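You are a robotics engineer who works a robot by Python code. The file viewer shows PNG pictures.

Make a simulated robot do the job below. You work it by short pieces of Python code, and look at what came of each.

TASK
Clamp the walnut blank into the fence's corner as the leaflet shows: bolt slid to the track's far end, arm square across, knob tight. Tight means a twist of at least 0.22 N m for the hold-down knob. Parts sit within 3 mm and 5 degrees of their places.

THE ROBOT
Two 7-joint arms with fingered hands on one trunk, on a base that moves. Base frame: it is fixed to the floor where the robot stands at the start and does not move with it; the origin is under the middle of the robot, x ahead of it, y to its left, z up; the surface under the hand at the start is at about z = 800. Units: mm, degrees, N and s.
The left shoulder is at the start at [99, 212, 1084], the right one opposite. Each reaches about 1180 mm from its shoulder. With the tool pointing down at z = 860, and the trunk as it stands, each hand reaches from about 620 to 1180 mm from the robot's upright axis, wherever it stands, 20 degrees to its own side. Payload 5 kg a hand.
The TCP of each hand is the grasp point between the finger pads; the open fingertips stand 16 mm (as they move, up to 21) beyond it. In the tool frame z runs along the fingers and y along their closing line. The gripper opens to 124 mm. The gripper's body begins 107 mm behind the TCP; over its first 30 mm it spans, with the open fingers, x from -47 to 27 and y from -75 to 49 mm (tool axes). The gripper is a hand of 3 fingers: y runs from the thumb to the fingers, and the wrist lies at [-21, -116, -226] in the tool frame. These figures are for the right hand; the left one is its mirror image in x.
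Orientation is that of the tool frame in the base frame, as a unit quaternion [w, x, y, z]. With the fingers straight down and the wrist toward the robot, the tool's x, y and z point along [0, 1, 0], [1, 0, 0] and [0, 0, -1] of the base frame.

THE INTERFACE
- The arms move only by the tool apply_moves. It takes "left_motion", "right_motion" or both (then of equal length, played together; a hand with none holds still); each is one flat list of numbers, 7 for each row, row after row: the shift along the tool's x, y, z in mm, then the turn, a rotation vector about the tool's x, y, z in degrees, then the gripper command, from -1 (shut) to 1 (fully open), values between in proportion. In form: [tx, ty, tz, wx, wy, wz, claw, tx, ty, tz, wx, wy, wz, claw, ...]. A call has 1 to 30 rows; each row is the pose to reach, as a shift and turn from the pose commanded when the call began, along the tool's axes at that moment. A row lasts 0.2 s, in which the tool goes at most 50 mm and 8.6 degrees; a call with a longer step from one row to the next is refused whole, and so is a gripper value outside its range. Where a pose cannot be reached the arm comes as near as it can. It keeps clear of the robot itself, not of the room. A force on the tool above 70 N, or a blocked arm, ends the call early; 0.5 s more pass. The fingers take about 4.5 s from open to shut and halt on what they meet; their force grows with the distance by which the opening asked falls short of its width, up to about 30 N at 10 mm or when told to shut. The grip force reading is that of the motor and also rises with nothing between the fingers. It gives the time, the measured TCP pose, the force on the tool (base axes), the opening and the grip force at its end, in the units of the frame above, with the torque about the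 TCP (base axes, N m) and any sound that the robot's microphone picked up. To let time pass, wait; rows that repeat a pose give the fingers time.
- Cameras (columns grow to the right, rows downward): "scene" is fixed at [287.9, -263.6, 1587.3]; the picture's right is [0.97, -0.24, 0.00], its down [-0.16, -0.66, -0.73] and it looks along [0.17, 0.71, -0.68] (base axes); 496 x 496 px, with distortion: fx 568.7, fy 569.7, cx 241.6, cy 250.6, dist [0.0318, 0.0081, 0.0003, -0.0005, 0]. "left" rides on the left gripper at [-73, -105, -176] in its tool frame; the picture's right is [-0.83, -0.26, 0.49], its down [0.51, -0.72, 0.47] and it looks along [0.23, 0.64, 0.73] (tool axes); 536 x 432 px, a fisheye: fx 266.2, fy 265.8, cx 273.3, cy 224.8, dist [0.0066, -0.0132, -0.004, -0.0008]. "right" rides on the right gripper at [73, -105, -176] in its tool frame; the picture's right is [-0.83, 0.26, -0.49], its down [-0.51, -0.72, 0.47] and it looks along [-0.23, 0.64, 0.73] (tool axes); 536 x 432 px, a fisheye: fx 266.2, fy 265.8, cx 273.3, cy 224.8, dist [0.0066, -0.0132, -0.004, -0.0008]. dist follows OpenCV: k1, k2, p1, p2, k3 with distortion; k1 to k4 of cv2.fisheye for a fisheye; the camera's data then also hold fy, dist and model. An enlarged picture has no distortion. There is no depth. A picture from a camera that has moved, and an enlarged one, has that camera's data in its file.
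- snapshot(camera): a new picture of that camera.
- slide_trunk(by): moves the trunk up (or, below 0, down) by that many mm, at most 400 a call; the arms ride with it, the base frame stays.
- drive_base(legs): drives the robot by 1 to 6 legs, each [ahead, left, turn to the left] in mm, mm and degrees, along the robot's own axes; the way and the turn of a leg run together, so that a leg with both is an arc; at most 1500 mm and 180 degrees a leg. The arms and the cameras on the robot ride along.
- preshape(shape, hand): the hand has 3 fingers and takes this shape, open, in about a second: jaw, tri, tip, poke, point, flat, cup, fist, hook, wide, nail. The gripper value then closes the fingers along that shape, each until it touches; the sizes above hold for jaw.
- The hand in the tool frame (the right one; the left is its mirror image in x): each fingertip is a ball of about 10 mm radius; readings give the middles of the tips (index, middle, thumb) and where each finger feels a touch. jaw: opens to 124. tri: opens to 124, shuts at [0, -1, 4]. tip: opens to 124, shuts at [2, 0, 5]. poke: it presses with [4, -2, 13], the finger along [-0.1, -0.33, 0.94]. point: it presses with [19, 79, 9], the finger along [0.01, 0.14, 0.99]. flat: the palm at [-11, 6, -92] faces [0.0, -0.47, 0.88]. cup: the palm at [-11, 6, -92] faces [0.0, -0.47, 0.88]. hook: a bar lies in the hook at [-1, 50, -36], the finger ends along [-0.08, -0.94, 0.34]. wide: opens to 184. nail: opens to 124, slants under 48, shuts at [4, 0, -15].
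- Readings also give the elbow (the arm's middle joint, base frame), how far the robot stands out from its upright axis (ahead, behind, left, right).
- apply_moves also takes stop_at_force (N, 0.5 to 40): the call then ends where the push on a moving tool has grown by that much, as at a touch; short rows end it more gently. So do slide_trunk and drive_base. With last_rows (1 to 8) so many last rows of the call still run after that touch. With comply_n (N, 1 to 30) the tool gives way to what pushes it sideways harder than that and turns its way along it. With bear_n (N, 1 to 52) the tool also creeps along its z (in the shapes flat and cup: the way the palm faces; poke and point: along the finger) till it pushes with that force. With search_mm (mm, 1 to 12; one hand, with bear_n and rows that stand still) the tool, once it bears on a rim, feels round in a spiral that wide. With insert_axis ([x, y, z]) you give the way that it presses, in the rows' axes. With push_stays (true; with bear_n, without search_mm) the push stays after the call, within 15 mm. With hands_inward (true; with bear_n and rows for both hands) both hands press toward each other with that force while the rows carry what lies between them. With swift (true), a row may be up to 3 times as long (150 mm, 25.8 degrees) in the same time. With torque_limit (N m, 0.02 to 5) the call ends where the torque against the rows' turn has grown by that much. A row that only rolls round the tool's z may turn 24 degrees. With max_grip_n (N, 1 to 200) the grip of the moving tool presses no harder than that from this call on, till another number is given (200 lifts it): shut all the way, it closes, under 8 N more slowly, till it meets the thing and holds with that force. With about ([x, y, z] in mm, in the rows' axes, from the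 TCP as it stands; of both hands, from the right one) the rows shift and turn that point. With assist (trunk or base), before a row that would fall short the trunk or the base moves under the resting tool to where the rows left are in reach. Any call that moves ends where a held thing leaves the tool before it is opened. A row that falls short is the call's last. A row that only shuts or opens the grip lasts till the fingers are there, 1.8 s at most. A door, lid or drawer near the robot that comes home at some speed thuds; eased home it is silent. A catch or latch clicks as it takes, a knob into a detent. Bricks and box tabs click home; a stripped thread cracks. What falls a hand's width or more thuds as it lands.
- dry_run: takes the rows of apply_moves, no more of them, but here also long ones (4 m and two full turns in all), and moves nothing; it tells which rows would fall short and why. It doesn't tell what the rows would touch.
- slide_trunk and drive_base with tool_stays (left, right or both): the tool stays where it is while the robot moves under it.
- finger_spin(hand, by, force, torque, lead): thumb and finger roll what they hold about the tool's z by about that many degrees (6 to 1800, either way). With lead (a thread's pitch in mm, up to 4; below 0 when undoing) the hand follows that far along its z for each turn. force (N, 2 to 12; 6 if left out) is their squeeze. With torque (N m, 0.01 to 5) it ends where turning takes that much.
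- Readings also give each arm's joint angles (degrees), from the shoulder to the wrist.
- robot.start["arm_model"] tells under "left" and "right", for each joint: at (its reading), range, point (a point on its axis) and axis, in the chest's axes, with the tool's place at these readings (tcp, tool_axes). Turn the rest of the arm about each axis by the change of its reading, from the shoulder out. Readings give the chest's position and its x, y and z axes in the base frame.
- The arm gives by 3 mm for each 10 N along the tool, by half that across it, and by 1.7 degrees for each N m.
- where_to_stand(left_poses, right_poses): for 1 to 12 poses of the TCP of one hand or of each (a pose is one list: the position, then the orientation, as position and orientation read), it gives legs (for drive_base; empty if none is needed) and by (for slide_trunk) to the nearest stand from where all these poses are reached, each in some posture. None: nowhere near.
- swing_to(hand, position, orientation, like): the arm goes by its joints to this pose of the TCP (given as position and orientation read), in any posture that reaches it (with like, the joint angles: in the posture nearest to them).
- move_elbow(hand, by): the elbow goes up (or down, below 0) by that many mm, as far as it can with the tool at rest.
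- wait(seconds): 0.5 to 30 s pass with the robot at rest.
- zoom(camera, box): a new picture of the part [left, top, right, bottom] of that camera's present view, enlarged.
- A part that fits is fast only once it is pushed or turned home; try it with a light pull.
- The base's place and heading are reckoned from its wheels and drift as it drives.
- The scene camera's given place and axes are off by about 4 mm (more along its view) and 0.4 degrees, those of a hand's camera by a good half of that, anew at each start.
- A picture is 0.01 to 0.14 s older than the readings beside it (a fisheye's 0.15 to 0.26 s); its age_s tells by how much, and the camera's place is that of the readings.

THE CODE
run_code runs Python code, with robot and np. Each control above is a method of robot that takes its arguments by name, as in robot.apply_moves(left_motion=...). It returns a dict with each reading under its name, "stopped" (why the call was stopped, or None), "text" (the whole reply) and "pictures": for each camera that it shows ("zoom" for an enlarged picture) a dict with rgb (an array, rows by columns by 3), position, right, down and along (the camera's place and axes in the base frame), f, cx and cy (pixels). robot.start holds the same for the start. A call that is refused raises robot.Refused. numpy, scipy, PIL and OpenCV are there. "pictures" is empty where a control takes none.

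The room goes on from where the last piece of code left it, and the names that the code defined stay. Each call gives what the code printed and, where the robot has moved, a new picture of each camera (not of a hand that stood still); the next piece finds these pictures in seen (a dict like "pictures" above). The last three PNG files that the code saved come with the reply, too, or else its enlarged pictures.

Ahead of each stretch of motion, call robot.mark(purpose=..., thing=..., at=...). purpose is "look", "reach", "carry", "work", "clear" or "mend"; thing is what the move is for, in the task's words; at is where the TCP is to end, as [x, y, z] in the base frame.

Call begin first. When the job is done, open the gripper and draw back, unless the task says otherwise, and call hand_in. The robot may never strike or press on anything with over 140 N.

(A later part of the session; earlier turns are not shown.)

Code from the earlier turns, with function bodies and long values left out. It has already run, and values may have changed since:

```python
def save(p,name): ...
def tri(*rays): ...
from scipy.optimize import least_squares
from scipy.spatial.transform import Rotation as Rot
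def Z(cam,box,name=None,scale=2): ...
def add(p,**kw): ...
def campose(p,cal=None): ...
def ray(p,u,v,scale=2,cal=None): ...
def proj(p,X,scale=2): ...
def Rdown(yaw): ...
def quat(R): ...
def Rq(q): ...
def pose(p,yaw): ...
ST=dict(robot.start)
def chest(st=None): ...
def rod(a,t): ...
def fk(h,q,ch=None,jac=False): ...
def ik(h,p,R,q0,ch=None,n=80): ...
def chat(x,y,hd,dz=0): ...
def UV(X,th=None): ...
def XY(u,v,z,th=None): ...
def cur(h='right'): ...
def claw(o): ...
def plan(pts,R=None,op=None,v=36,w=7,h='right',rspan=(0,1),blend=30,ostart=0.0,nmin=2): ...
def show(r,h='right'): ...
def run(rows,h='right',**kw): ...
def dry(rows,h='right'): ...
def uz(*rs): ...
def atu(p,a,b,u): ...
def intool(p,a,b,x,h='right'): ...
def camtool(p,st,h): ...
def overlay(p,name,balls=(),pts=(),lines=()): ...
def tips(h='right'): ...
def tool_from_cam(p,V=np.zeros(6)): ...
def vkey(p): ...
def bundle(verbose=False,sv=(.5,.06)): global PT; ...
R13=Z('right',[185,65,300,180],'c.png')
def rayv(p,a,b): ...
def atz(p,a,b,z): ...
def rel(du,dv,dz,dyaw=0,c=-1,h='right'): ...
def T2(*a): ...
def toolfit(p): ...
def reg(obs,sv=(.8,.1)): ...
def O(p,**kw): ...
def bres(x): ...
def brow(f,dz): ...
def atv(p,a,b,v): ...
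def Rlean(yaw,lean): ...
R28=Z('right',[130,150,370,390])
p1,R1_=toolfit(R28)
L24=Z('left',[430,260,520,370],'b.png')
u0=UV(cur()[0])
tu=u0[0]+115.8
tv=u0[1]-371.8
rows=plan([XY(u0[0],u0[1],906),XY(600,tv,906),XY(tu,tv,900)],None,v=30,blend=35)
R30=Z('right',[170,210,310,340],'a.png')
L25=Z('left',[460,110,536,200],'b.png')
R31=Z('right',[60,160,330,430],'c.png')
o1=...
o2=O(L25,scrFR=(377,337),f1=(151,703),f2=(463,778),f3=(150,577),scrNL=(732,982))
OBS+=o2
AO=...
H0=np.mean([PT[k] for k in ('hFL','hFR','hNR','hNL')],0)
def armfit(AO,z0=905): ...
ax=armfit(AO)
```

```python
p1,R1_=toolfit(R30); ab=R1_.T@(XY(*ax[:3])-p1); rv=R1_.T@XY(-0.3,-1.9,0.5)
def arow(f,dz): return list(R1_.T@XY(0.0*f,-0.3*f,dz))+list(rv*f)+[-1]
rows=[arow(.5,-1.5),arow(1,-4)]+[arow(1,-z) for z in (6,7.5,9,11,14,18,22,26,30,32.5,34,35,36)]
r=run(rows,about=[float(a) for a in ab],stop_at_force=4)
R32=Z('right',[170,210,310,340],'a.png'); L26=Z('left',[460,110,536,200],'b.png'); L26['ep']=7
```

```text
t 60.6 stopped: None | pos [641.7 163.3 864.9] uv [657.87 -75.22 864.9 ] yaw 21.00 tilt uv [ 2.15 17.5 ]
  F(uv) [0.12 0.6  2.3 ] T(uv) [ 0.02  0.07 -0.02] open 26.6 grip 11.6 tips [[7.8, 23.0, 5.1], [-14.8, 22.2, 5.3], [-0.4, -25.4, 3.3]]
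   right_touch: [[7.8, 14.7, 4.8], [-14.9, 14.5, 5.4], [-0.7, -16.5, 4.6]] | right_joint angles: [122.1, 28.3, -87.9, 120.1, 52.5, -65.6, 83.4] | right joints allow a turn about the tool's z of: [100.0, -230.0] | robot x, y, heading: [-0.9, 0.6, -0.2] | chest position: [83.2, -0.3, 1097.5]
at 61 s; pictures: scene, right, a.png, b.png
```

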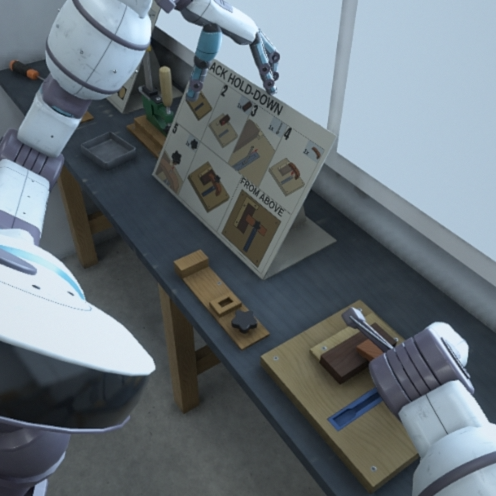

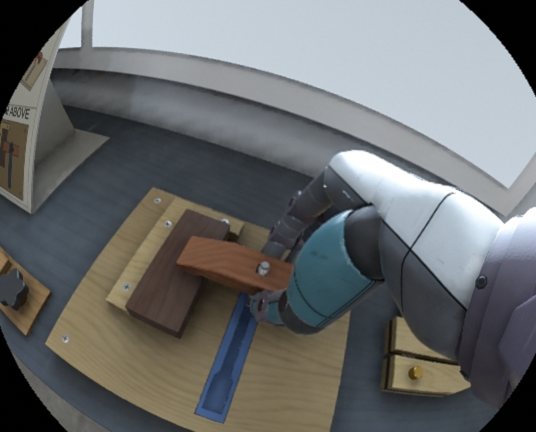

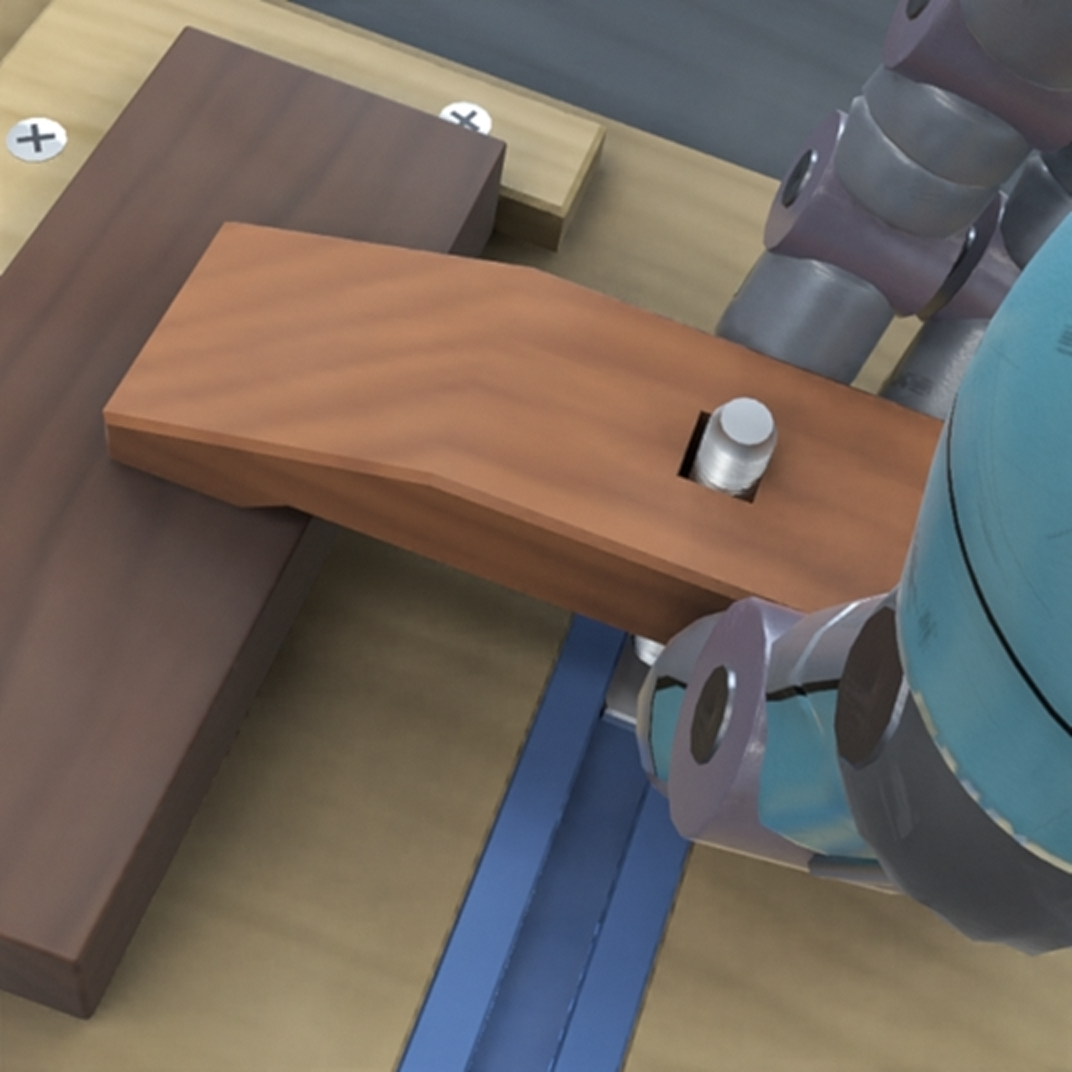

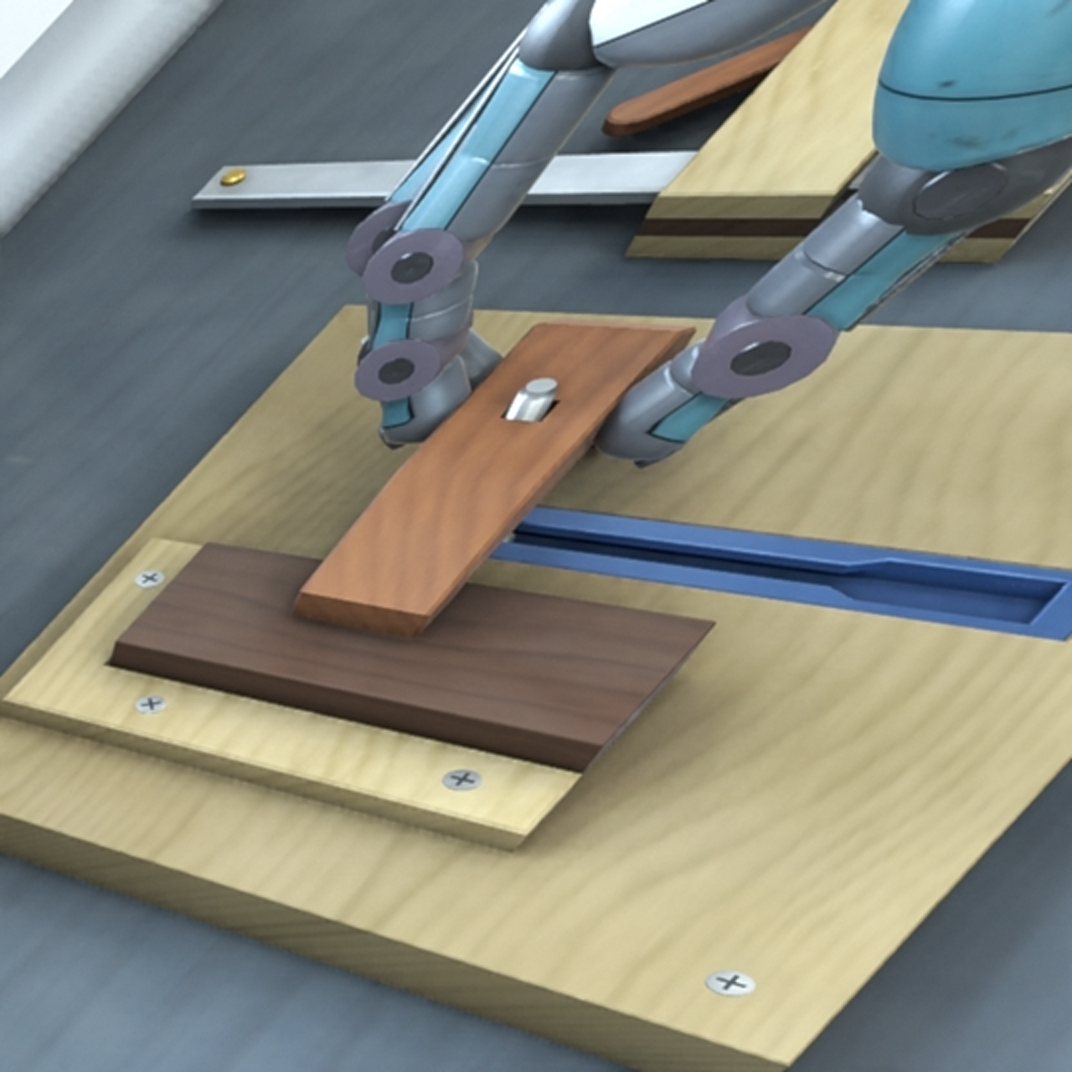

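```python
o2=O(L26,f1=(150,704),f2=(461,779),f3=(149,578),scrNL=(730,983)); reg(o2)
reg(O(R32,f1=(36,139),f3=(465,121)))
AO=O(R32,hFL=(701,411),hNR=(753,503),hNL=(677,476),aFL=(224,222),aNL=(104,412))+O(L26,hFL=(501,418),hNL=(543,422),hNR=(560,401),aFL=(301,593),aNL=(430,616))
armfit(AO,871); print('bolt top',T2((R32,746,421),(L26,541,385)))
K1=Z('left',[490,238,536,280],'a.png'); K1['ep']=7; K2=Z('scene',[222,300,266,344],'b.png')
```

```text
reg left [ 0.29 -0.09  0.1  -0.01  0.02  0.  ] res [0.08 0.15 0.09 0.16]
reg right [ 0.66  0.04  0.12 -0.01  0.05  0.01] res [0.08 0.11]
[656.29 -63.47 871.16  -0.07  -0.5   -0.41] 16.792854834340766
bolt top (array([656.87, -64.14, 878.96]), [0.12, 0.12])
at 61 s; pictures: a.png, b.png
```

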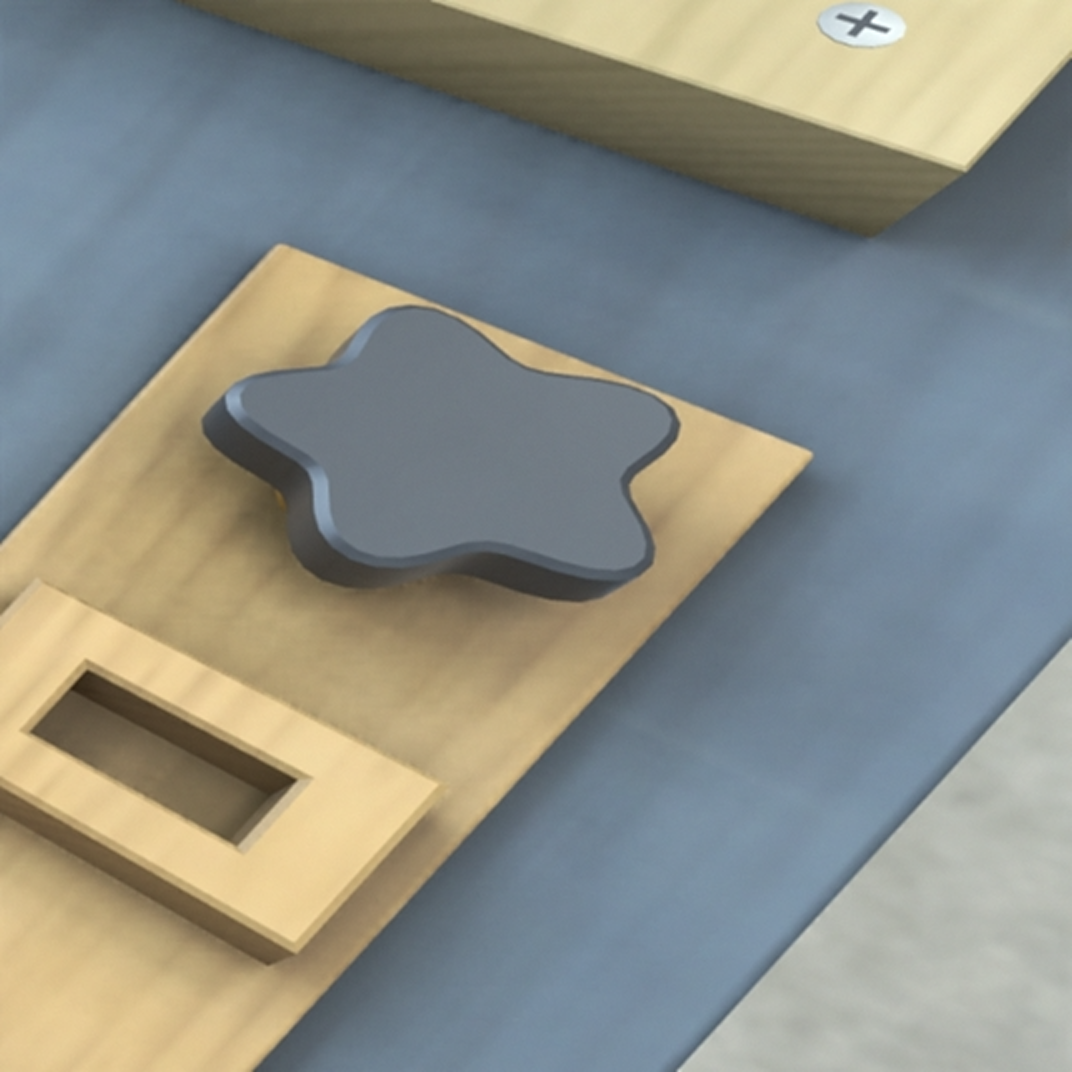

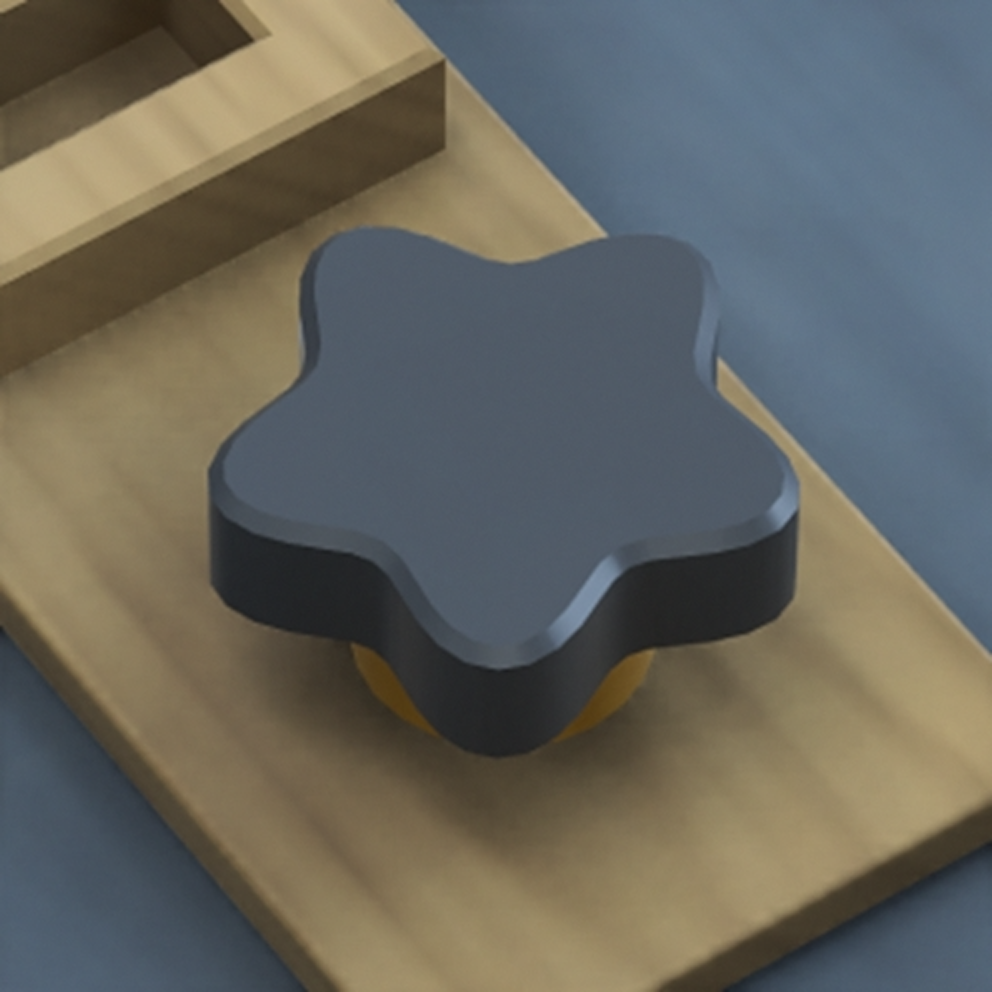

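```python
KO=[(K2,uv) for uv in [(365,228),(515,264),(660,236),(700,270),(693,355),(782,478),(760,510),(612,552),(500,642),(392,542),(250,505),(224,466),(318,360),(320,260)]]+[(K1,uv) for uv in [(420,308),(530,371),(640,391),(671,425),(621,482),(645,545),(600,571),(480,540),(390,557),(333,520),(322,460),(240,402),(260,378),(350,365),(385,318)]]
def kres(x):
    r=[]
    for p,uv in KO:
        q=UV(atz(p,*uv,x[2]))[:2]-x[:2]; r.append(np.linalg.norm(q)-x[3]-x[4]*np.cos(5*(np.arctan2(q[1],q[0])-np.radians(x[5]))))
    return r
best=min((least_squares(kres,[540,175,830,19,3,t]) for t in (0,20,40,60)),key=lambda s:s.cost); print(best.x,best.cost); KN=best.x
# heights: front lobe's lower edge, hub's foot
q=atz(K2,500,642,KN[2]); c=XY(*KN[:3]); q=c+(q-c)*(KN[3]+abs(KN[4])+1.2)/np.linalg.norm(q-c)
for uv in ((500,669),(498,757)):
    o,d=rayv(K2,*uv); t=((q-o)[:2]@d[:2])/(d[:2]@d[:2]); print(UV(o+t*d))
print([UV(atz(K2,*uv,805.5)) for uv in ((354,650),(654,652),(430,733),(560,740))])
print([UV(atz(R13,*uv,805.5)) for uv in ((387,728),(420,781),(470,800),(500,797))])
Z('scene',[165,140,195,170],'a.png'); Z('scene',[155,160,190,195],'b.png');
```

```text
[539.29 170.22 831.42  18.57   3.44  17.85] 0.46209473482747665
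[525.84 151.3  829.82]
[525.77 151.35 819.32]
[array([528.8 , 175.24, 805.5 ]), array([547.89, 161.98, 805.5 ]), array([529.07, 165.2 , 805.5 ]), array([536.95, 159.  , 805.5 ])]
[array([529.02, 165.08, 805.5 ]), array([538.39, 158.41, 805.5 ]), array([546.66, 161.58, 805.5 ]), array([550.35, 166.71, 805.5 ])]
at 61 s; pictures: a.png, b.png
```

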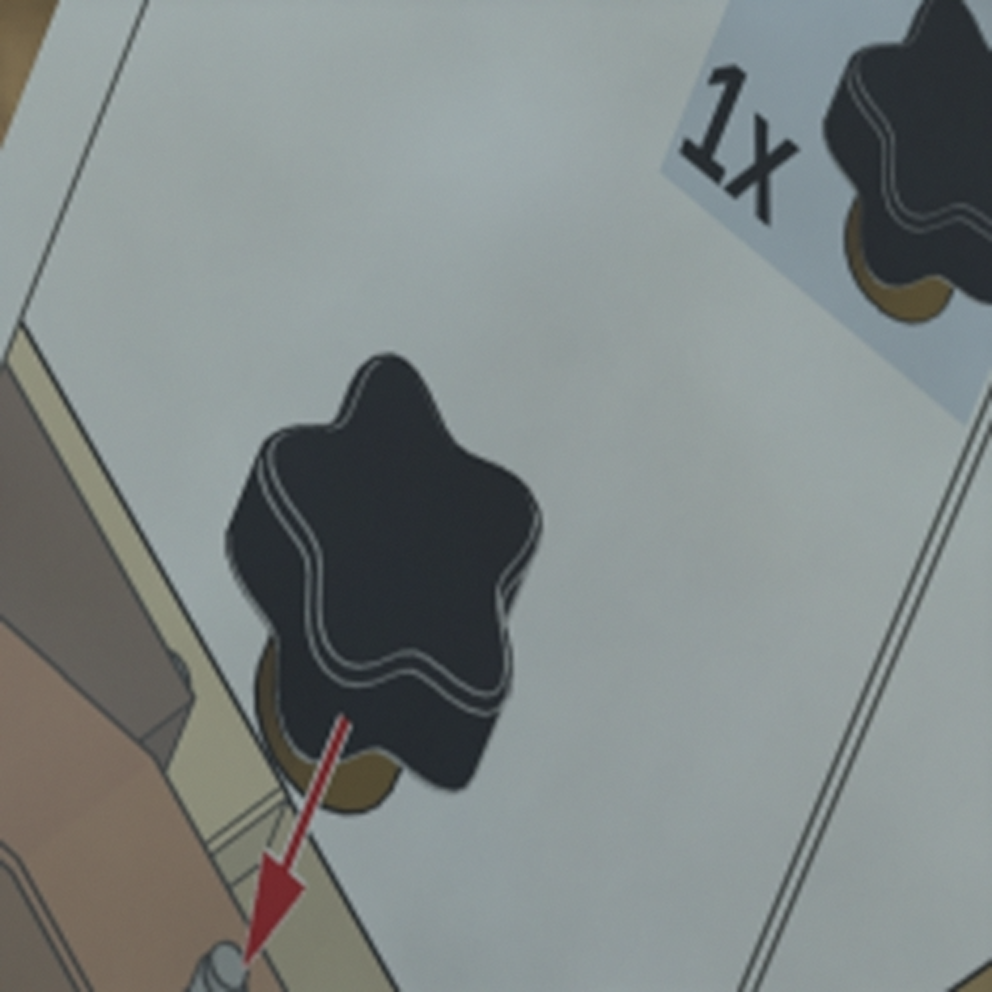

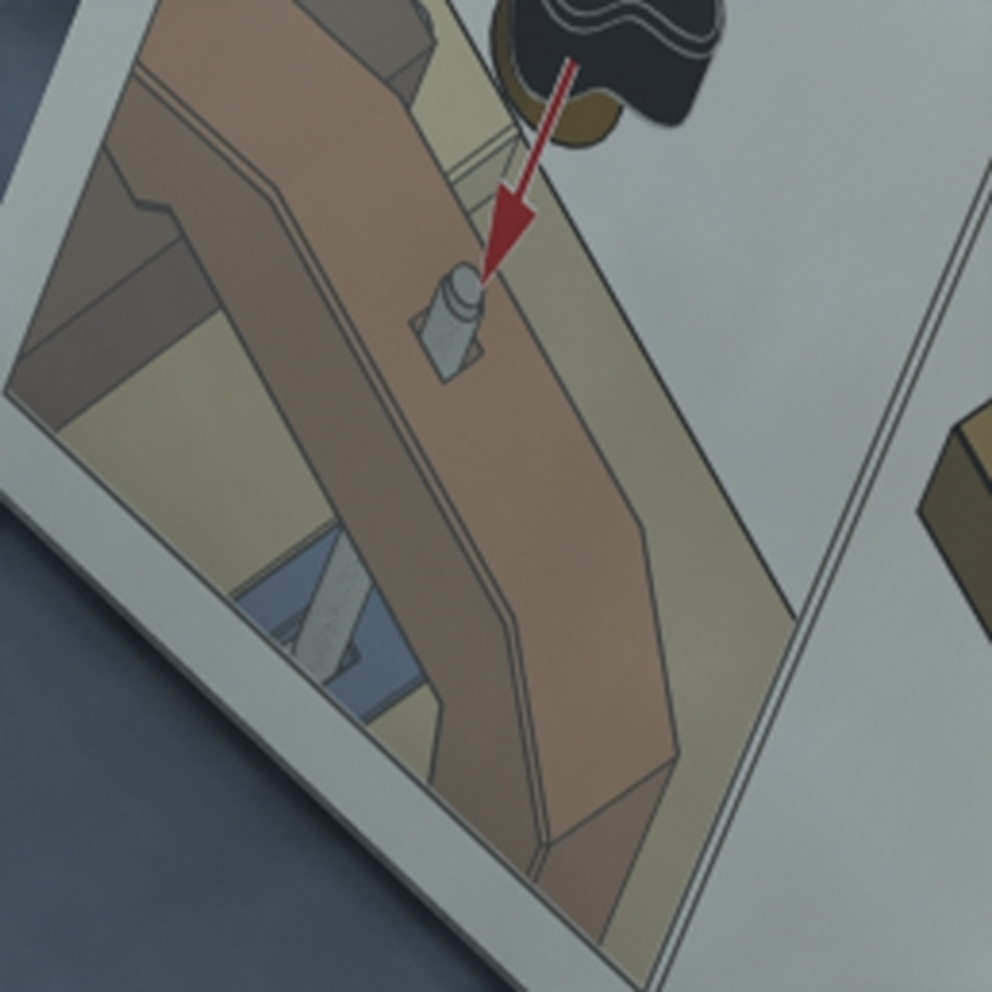

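```python
q=ST['right_joint angles']
for y in (-40,-20,6,60,114,150,170,190):
    q,e,m,el=ik('right',XY(657,-64,900),Rdown(y),q,n=40); print(y,q.round(0),round(e,1),round(m),UV(el).round(0))
u0=UV(cur()[0])
robot.mark(purpose='clear',thing='arm',at=[float(x) for x in XY(u0[0],u0[1],915)])
r=run([rel(0,0,0.5,0,claw(48))]*3)
RK=Rdown(114.6); kt=np.array([-1.8,0,-1.8])   # knob's top centre in the tool frame
gk=XY(*KN[:3])-RK@kt; print(UV(gk))
robot.mark(purpose='reach',thing='knob',at=[float(x) for x in gk])
rows=plan([XY(u0[0],u0[1],925),gk+[0,0,75],gk+[0,0,24]],RK,48,v=30,w=8,blend=28,rspan=(0.14,0.92)); print(len(rows))
r=run(rows)
R33=Z('right',[150,190,350,400]); overlay(R33,'a.png',tips()); S10=Z('scene',[210,280,290,360]); overlay(S10,'b.png',tips()); L27=Z('left',[460,110,536,200],'c.png')
```

```text
-40 [ 149.    2. -106.  104.   84.  -99.  139.] 0.0 16 [ 443. -372. 1259.]
-20 [ 145.    7. -102.  110.   73.  -95.  122.] 0.0 20 [ 436. -418. 1229.]
6 [136.  15. -95. 115.  61. -87.  97.] 0.0 28 [ 421. -480. 1167.]
60 [123.  24. -81. 113.  71. -66.  31.] 0.0 31 [ 382. -545. 1063.]
114 [120.  19. -77.  96. 108. -72. -40.] 0.0 42 [ 406. -512. 1041.]
150 [125.  11. -84.  83. 124. -88. -77.] 0.0 27 [ 441. -458. 1081.]
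170 [130.   7. -90.  78. 130. -96. -97.] 0.0 19 [ 458. -422. 1116.]
190 [ 135.    2.  -98.   74.  133. -103. -116.] 0.0 12 [ 468. -383. 1155.]
t 62.3 stopped: None | pos [642.6 163.2 863.7] uv [658.67 -75.63 863.7 ] yaw 21.00 tilt uv [ 2.15 17.5 ]
  F(uv) [ 0.04 -0.44  0.6 ] T(uv) [-0.01 -0.02  0.01] open 46.8 grip 0.0 tips [[7.8, 33.5, 4.1], [-15.7, 34.2, 4.9], [0.7, -35.5, 4.1]]
   right_mean force: [0.06, -0.02, 0.25] | right_joint angles: [122.0, 28.3, -87.9, 120.2, 52.4, -65.6, 83.4] | right joints allow a turn about the tool's z of: [100.0, -230.0] | robot x, y, heading: [-0.9, 0.6, -0.2] | chest position: [83.4, -0.3, 1097.5]
[537.5  170.1  829.62]
21
t 66.8 stopped: None | pos [440.9 350.2 854.2] uv [536.52 170.81 854.2 ] yaw 114.82 tilt uv [-0.31  0.28]
  F(uv) [-0.59 -0.42  0.6 ] T(uv) [-0.   -0.01  0.  ] open 47.0 grip 0.1 tips [[7.8, 33.5, 4.1], [-15.7, 34.2, 4.9], [0.7, -35.5, 4.1]]
   right_joint angles: [123.3, 1.0, -88.0, 104.5, 96.2, -56.2, -13.7] | right joints allow a turn about the tool's z of: [150.0, -110.0] | robot x, y, heading: [-0.9, 0.6, -0.2] | chest position: [83.0, -0.5, 1097.3]
at 67 s; pictures: scene, right, a.png, b.png, c.png
```

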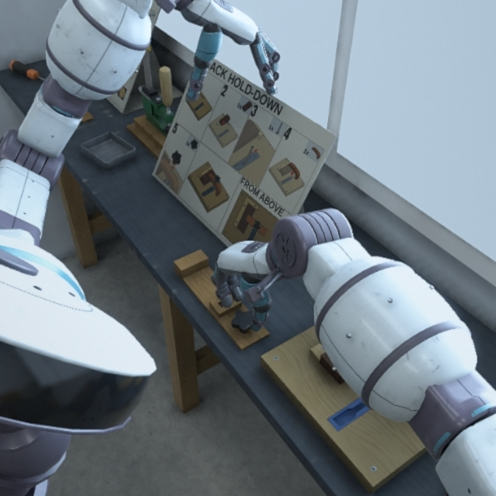

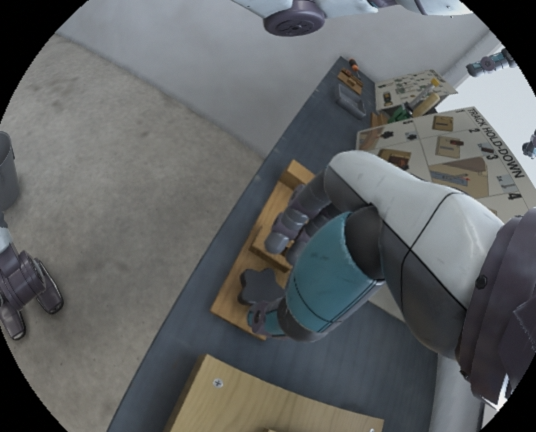

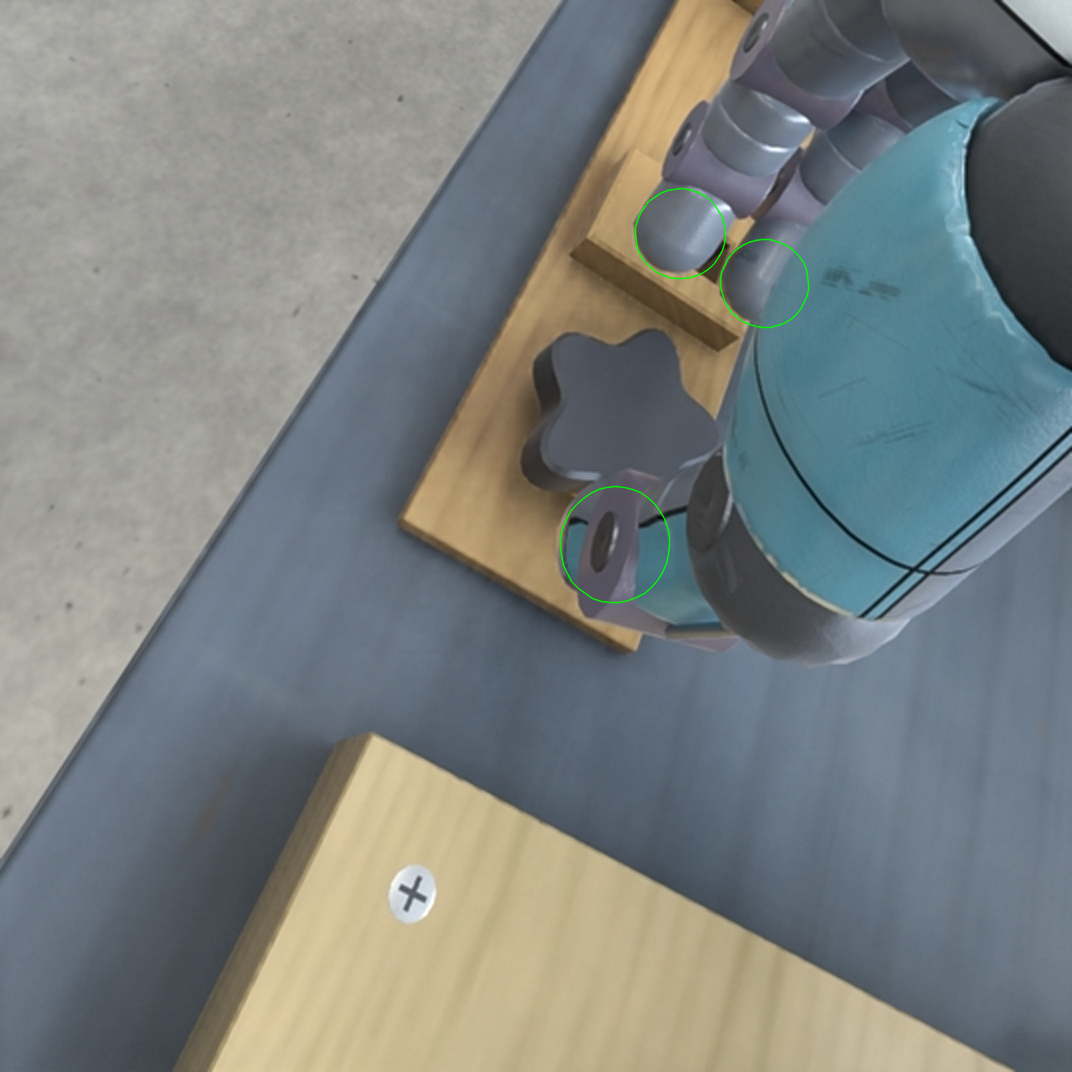

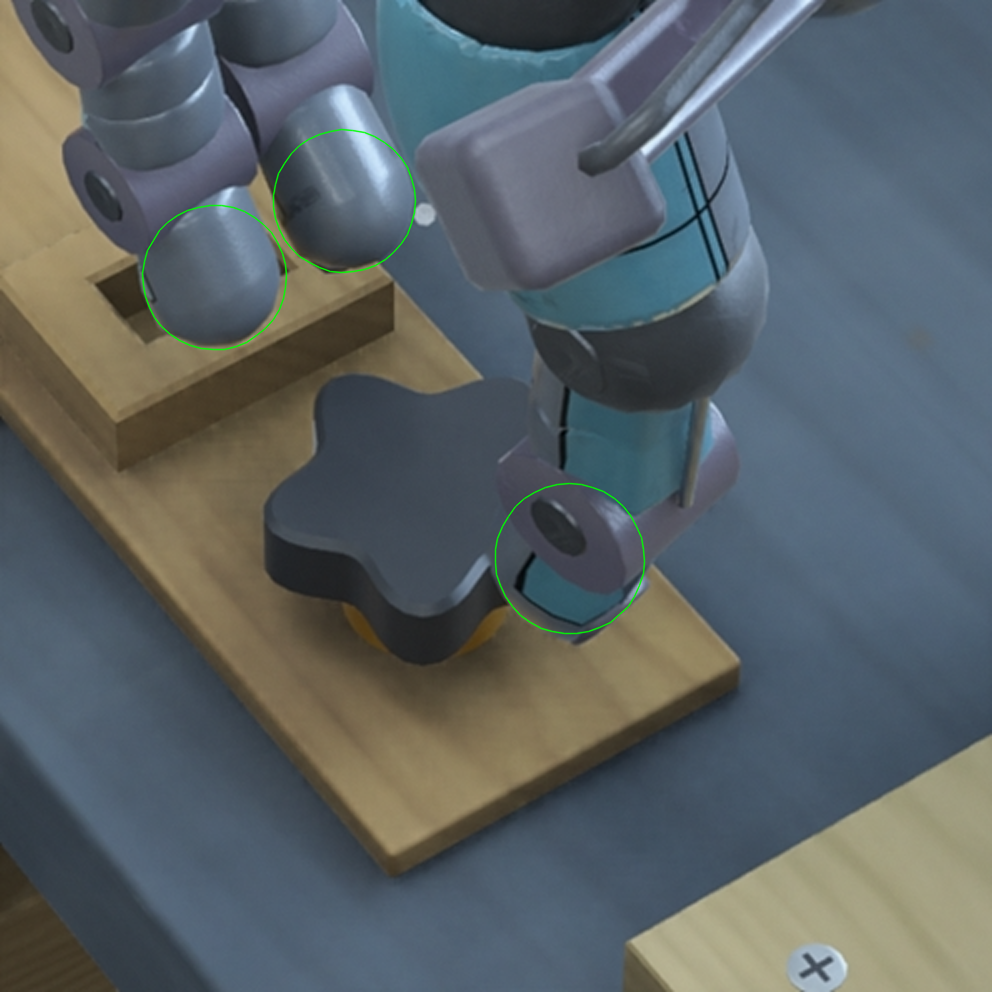

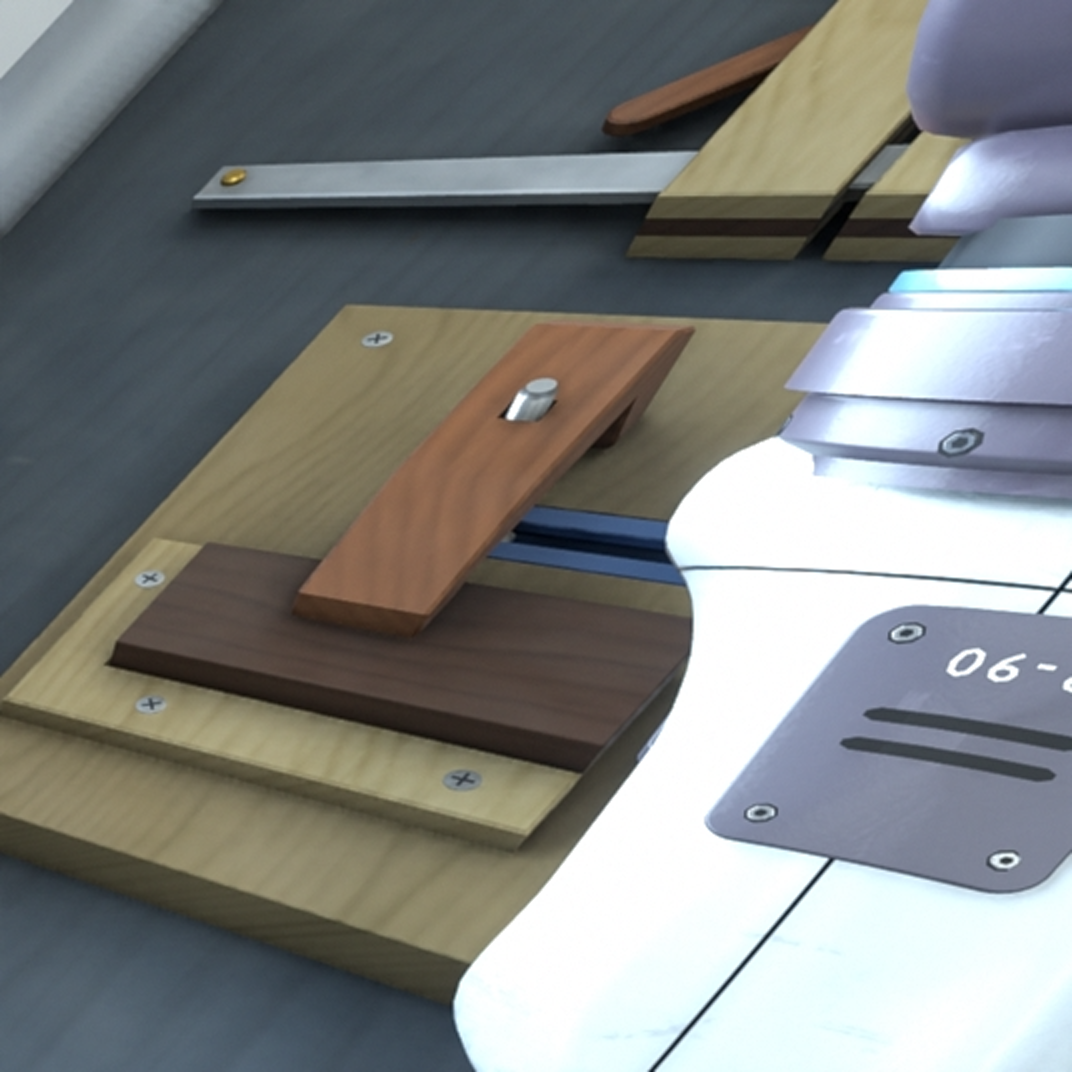

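```python
rows=plan([gk+[0,0,-0.3]],RK,44,v=10)
rows.append(rows[-1][:6]+[claw(44)])
rows.append(rows[-1][:6]+[-1])
r=run(rows,max_grip_n=12)
R34=Z('right',[210,215,320,335]); overlay(R34,'a.png',tips()); S11=Z('scene',[215,290,280,355],'b.png')
```

```text
t 69.3 stopped: None | pos [443.7 348.5 829.4] uv [538.54 168.23 829.4 ] yaw 114.71 tilt uv [ 0.1  -0.13]
  F(uv) [0.18 0.47 0.8 ] T(uv) [-0.01  0.04 -0.01] open 29.5 grip 8.1 tips [[7.6, 25.0, 4.5], [-15.5, 23.8, 5.6], [0.0, -25.7, 2.5]]
   right_mean force: [-0.19, 0.17, 0.19] | right_touch: [[4.5, 19.2, 4.8], [-10.2, 17.5, 5.5], [0.1, -16.6, 2.7]] | right_joint angles: [121.7, 1.2, -89.6, 104.6, 93.9, -55.3, -14.0] | right joints allow a turn about the tool's z of: [150.0, -110.0] | robot x, y, heading: [-0.9, 0.6, -0.2] | chest position: [83.0, -0.5, 1097.3]
at 69 s; pictures: scene, right, a.png, b.png
```

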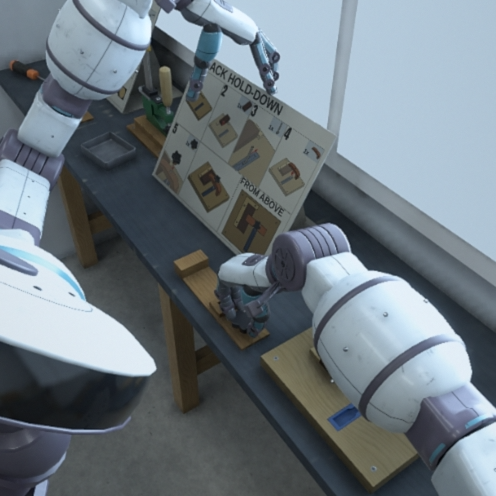

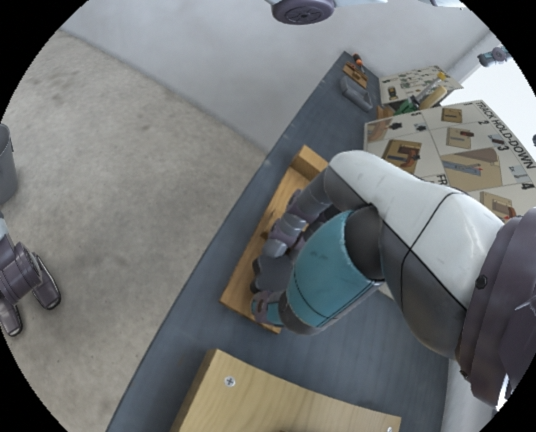

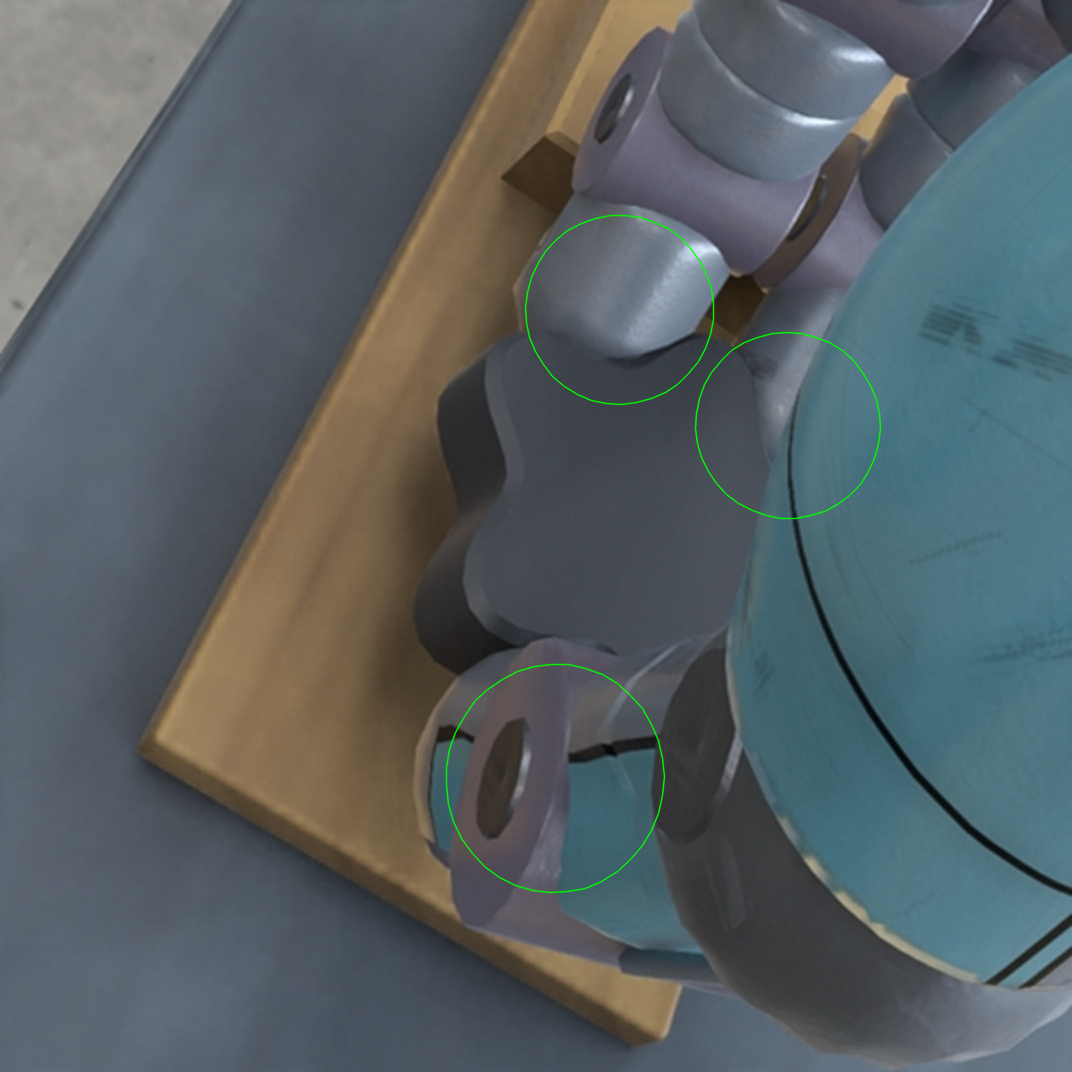

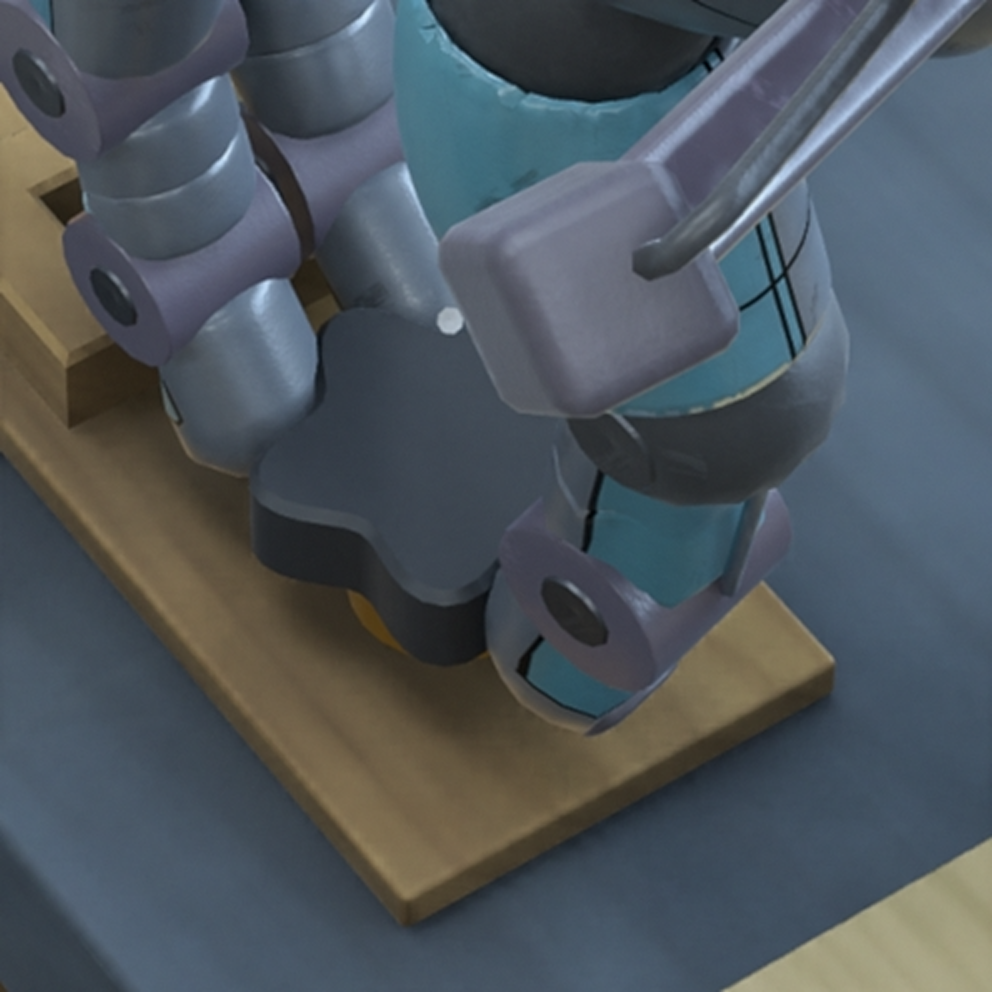

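```python
BT=XY(657.0,-64.4,878.3)
kt=np.array([-1.3,0.8,-2.0]); R180=Rdown(180)
hov=BT+[0,0,32]-R180@kt
robot.mark(purpose='carry',thing='knob',at=[float(x) for x in hov-[0,0,8]])
p0=cur()[0]
rows=plan([p0+[0,0,90],np.r_[hov[:2],922],hov],R180,v=26,w=8,blend=40,rspan=(0.15,0.95))
for row in rows: row[6]=-1
print(len(rows)); dry(rows)
r=run(rows)
R35=Z('right',[210,215,320,335],'a.png'); L28=Z('left',[475,105,536,175],'b.png'); L28['ep']=8; R36=Z('right',[100,130,400,420],'c.png')
```

```text
18
every row is in reach
right fingertips at the last pose, as now bent (base frame): [[611.0, 163.0, 904.0], [612.0, 187.0, 904.0], [661.0, 171.0, 906.0]]
t 73.2 stopped: None | pos [635.5 171.1 908.9] uv [654.84 -65.72 908.9 ] yaw 179.84 tilt uv [ 0.04 -0.36]
  F(uv) [-0.4  -0.49 -0.2 ] T(uv) [0.   0.   0.01] open 28.3 grip 8.0 tips [[7.6, 25.0, 4.5], [-14.8, 22.7, 4.2], [1.2, -25.4, 3.1]]
   right_touch: [[3.2, 18.9, 5.1], [-9.8, 18.4, 4.4], [-0.7, -16.7, 3.5]] | right_joint angles: [129.5, 4.6, -88.1, 76.2, 128.3, -103.3, -102.9] | right joints allow a turn about the tool's z of: [290.0, -70.0] | robot x, y, heading: [-0.9, 0.6, -0.2] | chest position: [82.9, -0.7, 1095.8]
at 73 s; pictures: scene, right, a.png, b.png, c.png
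```

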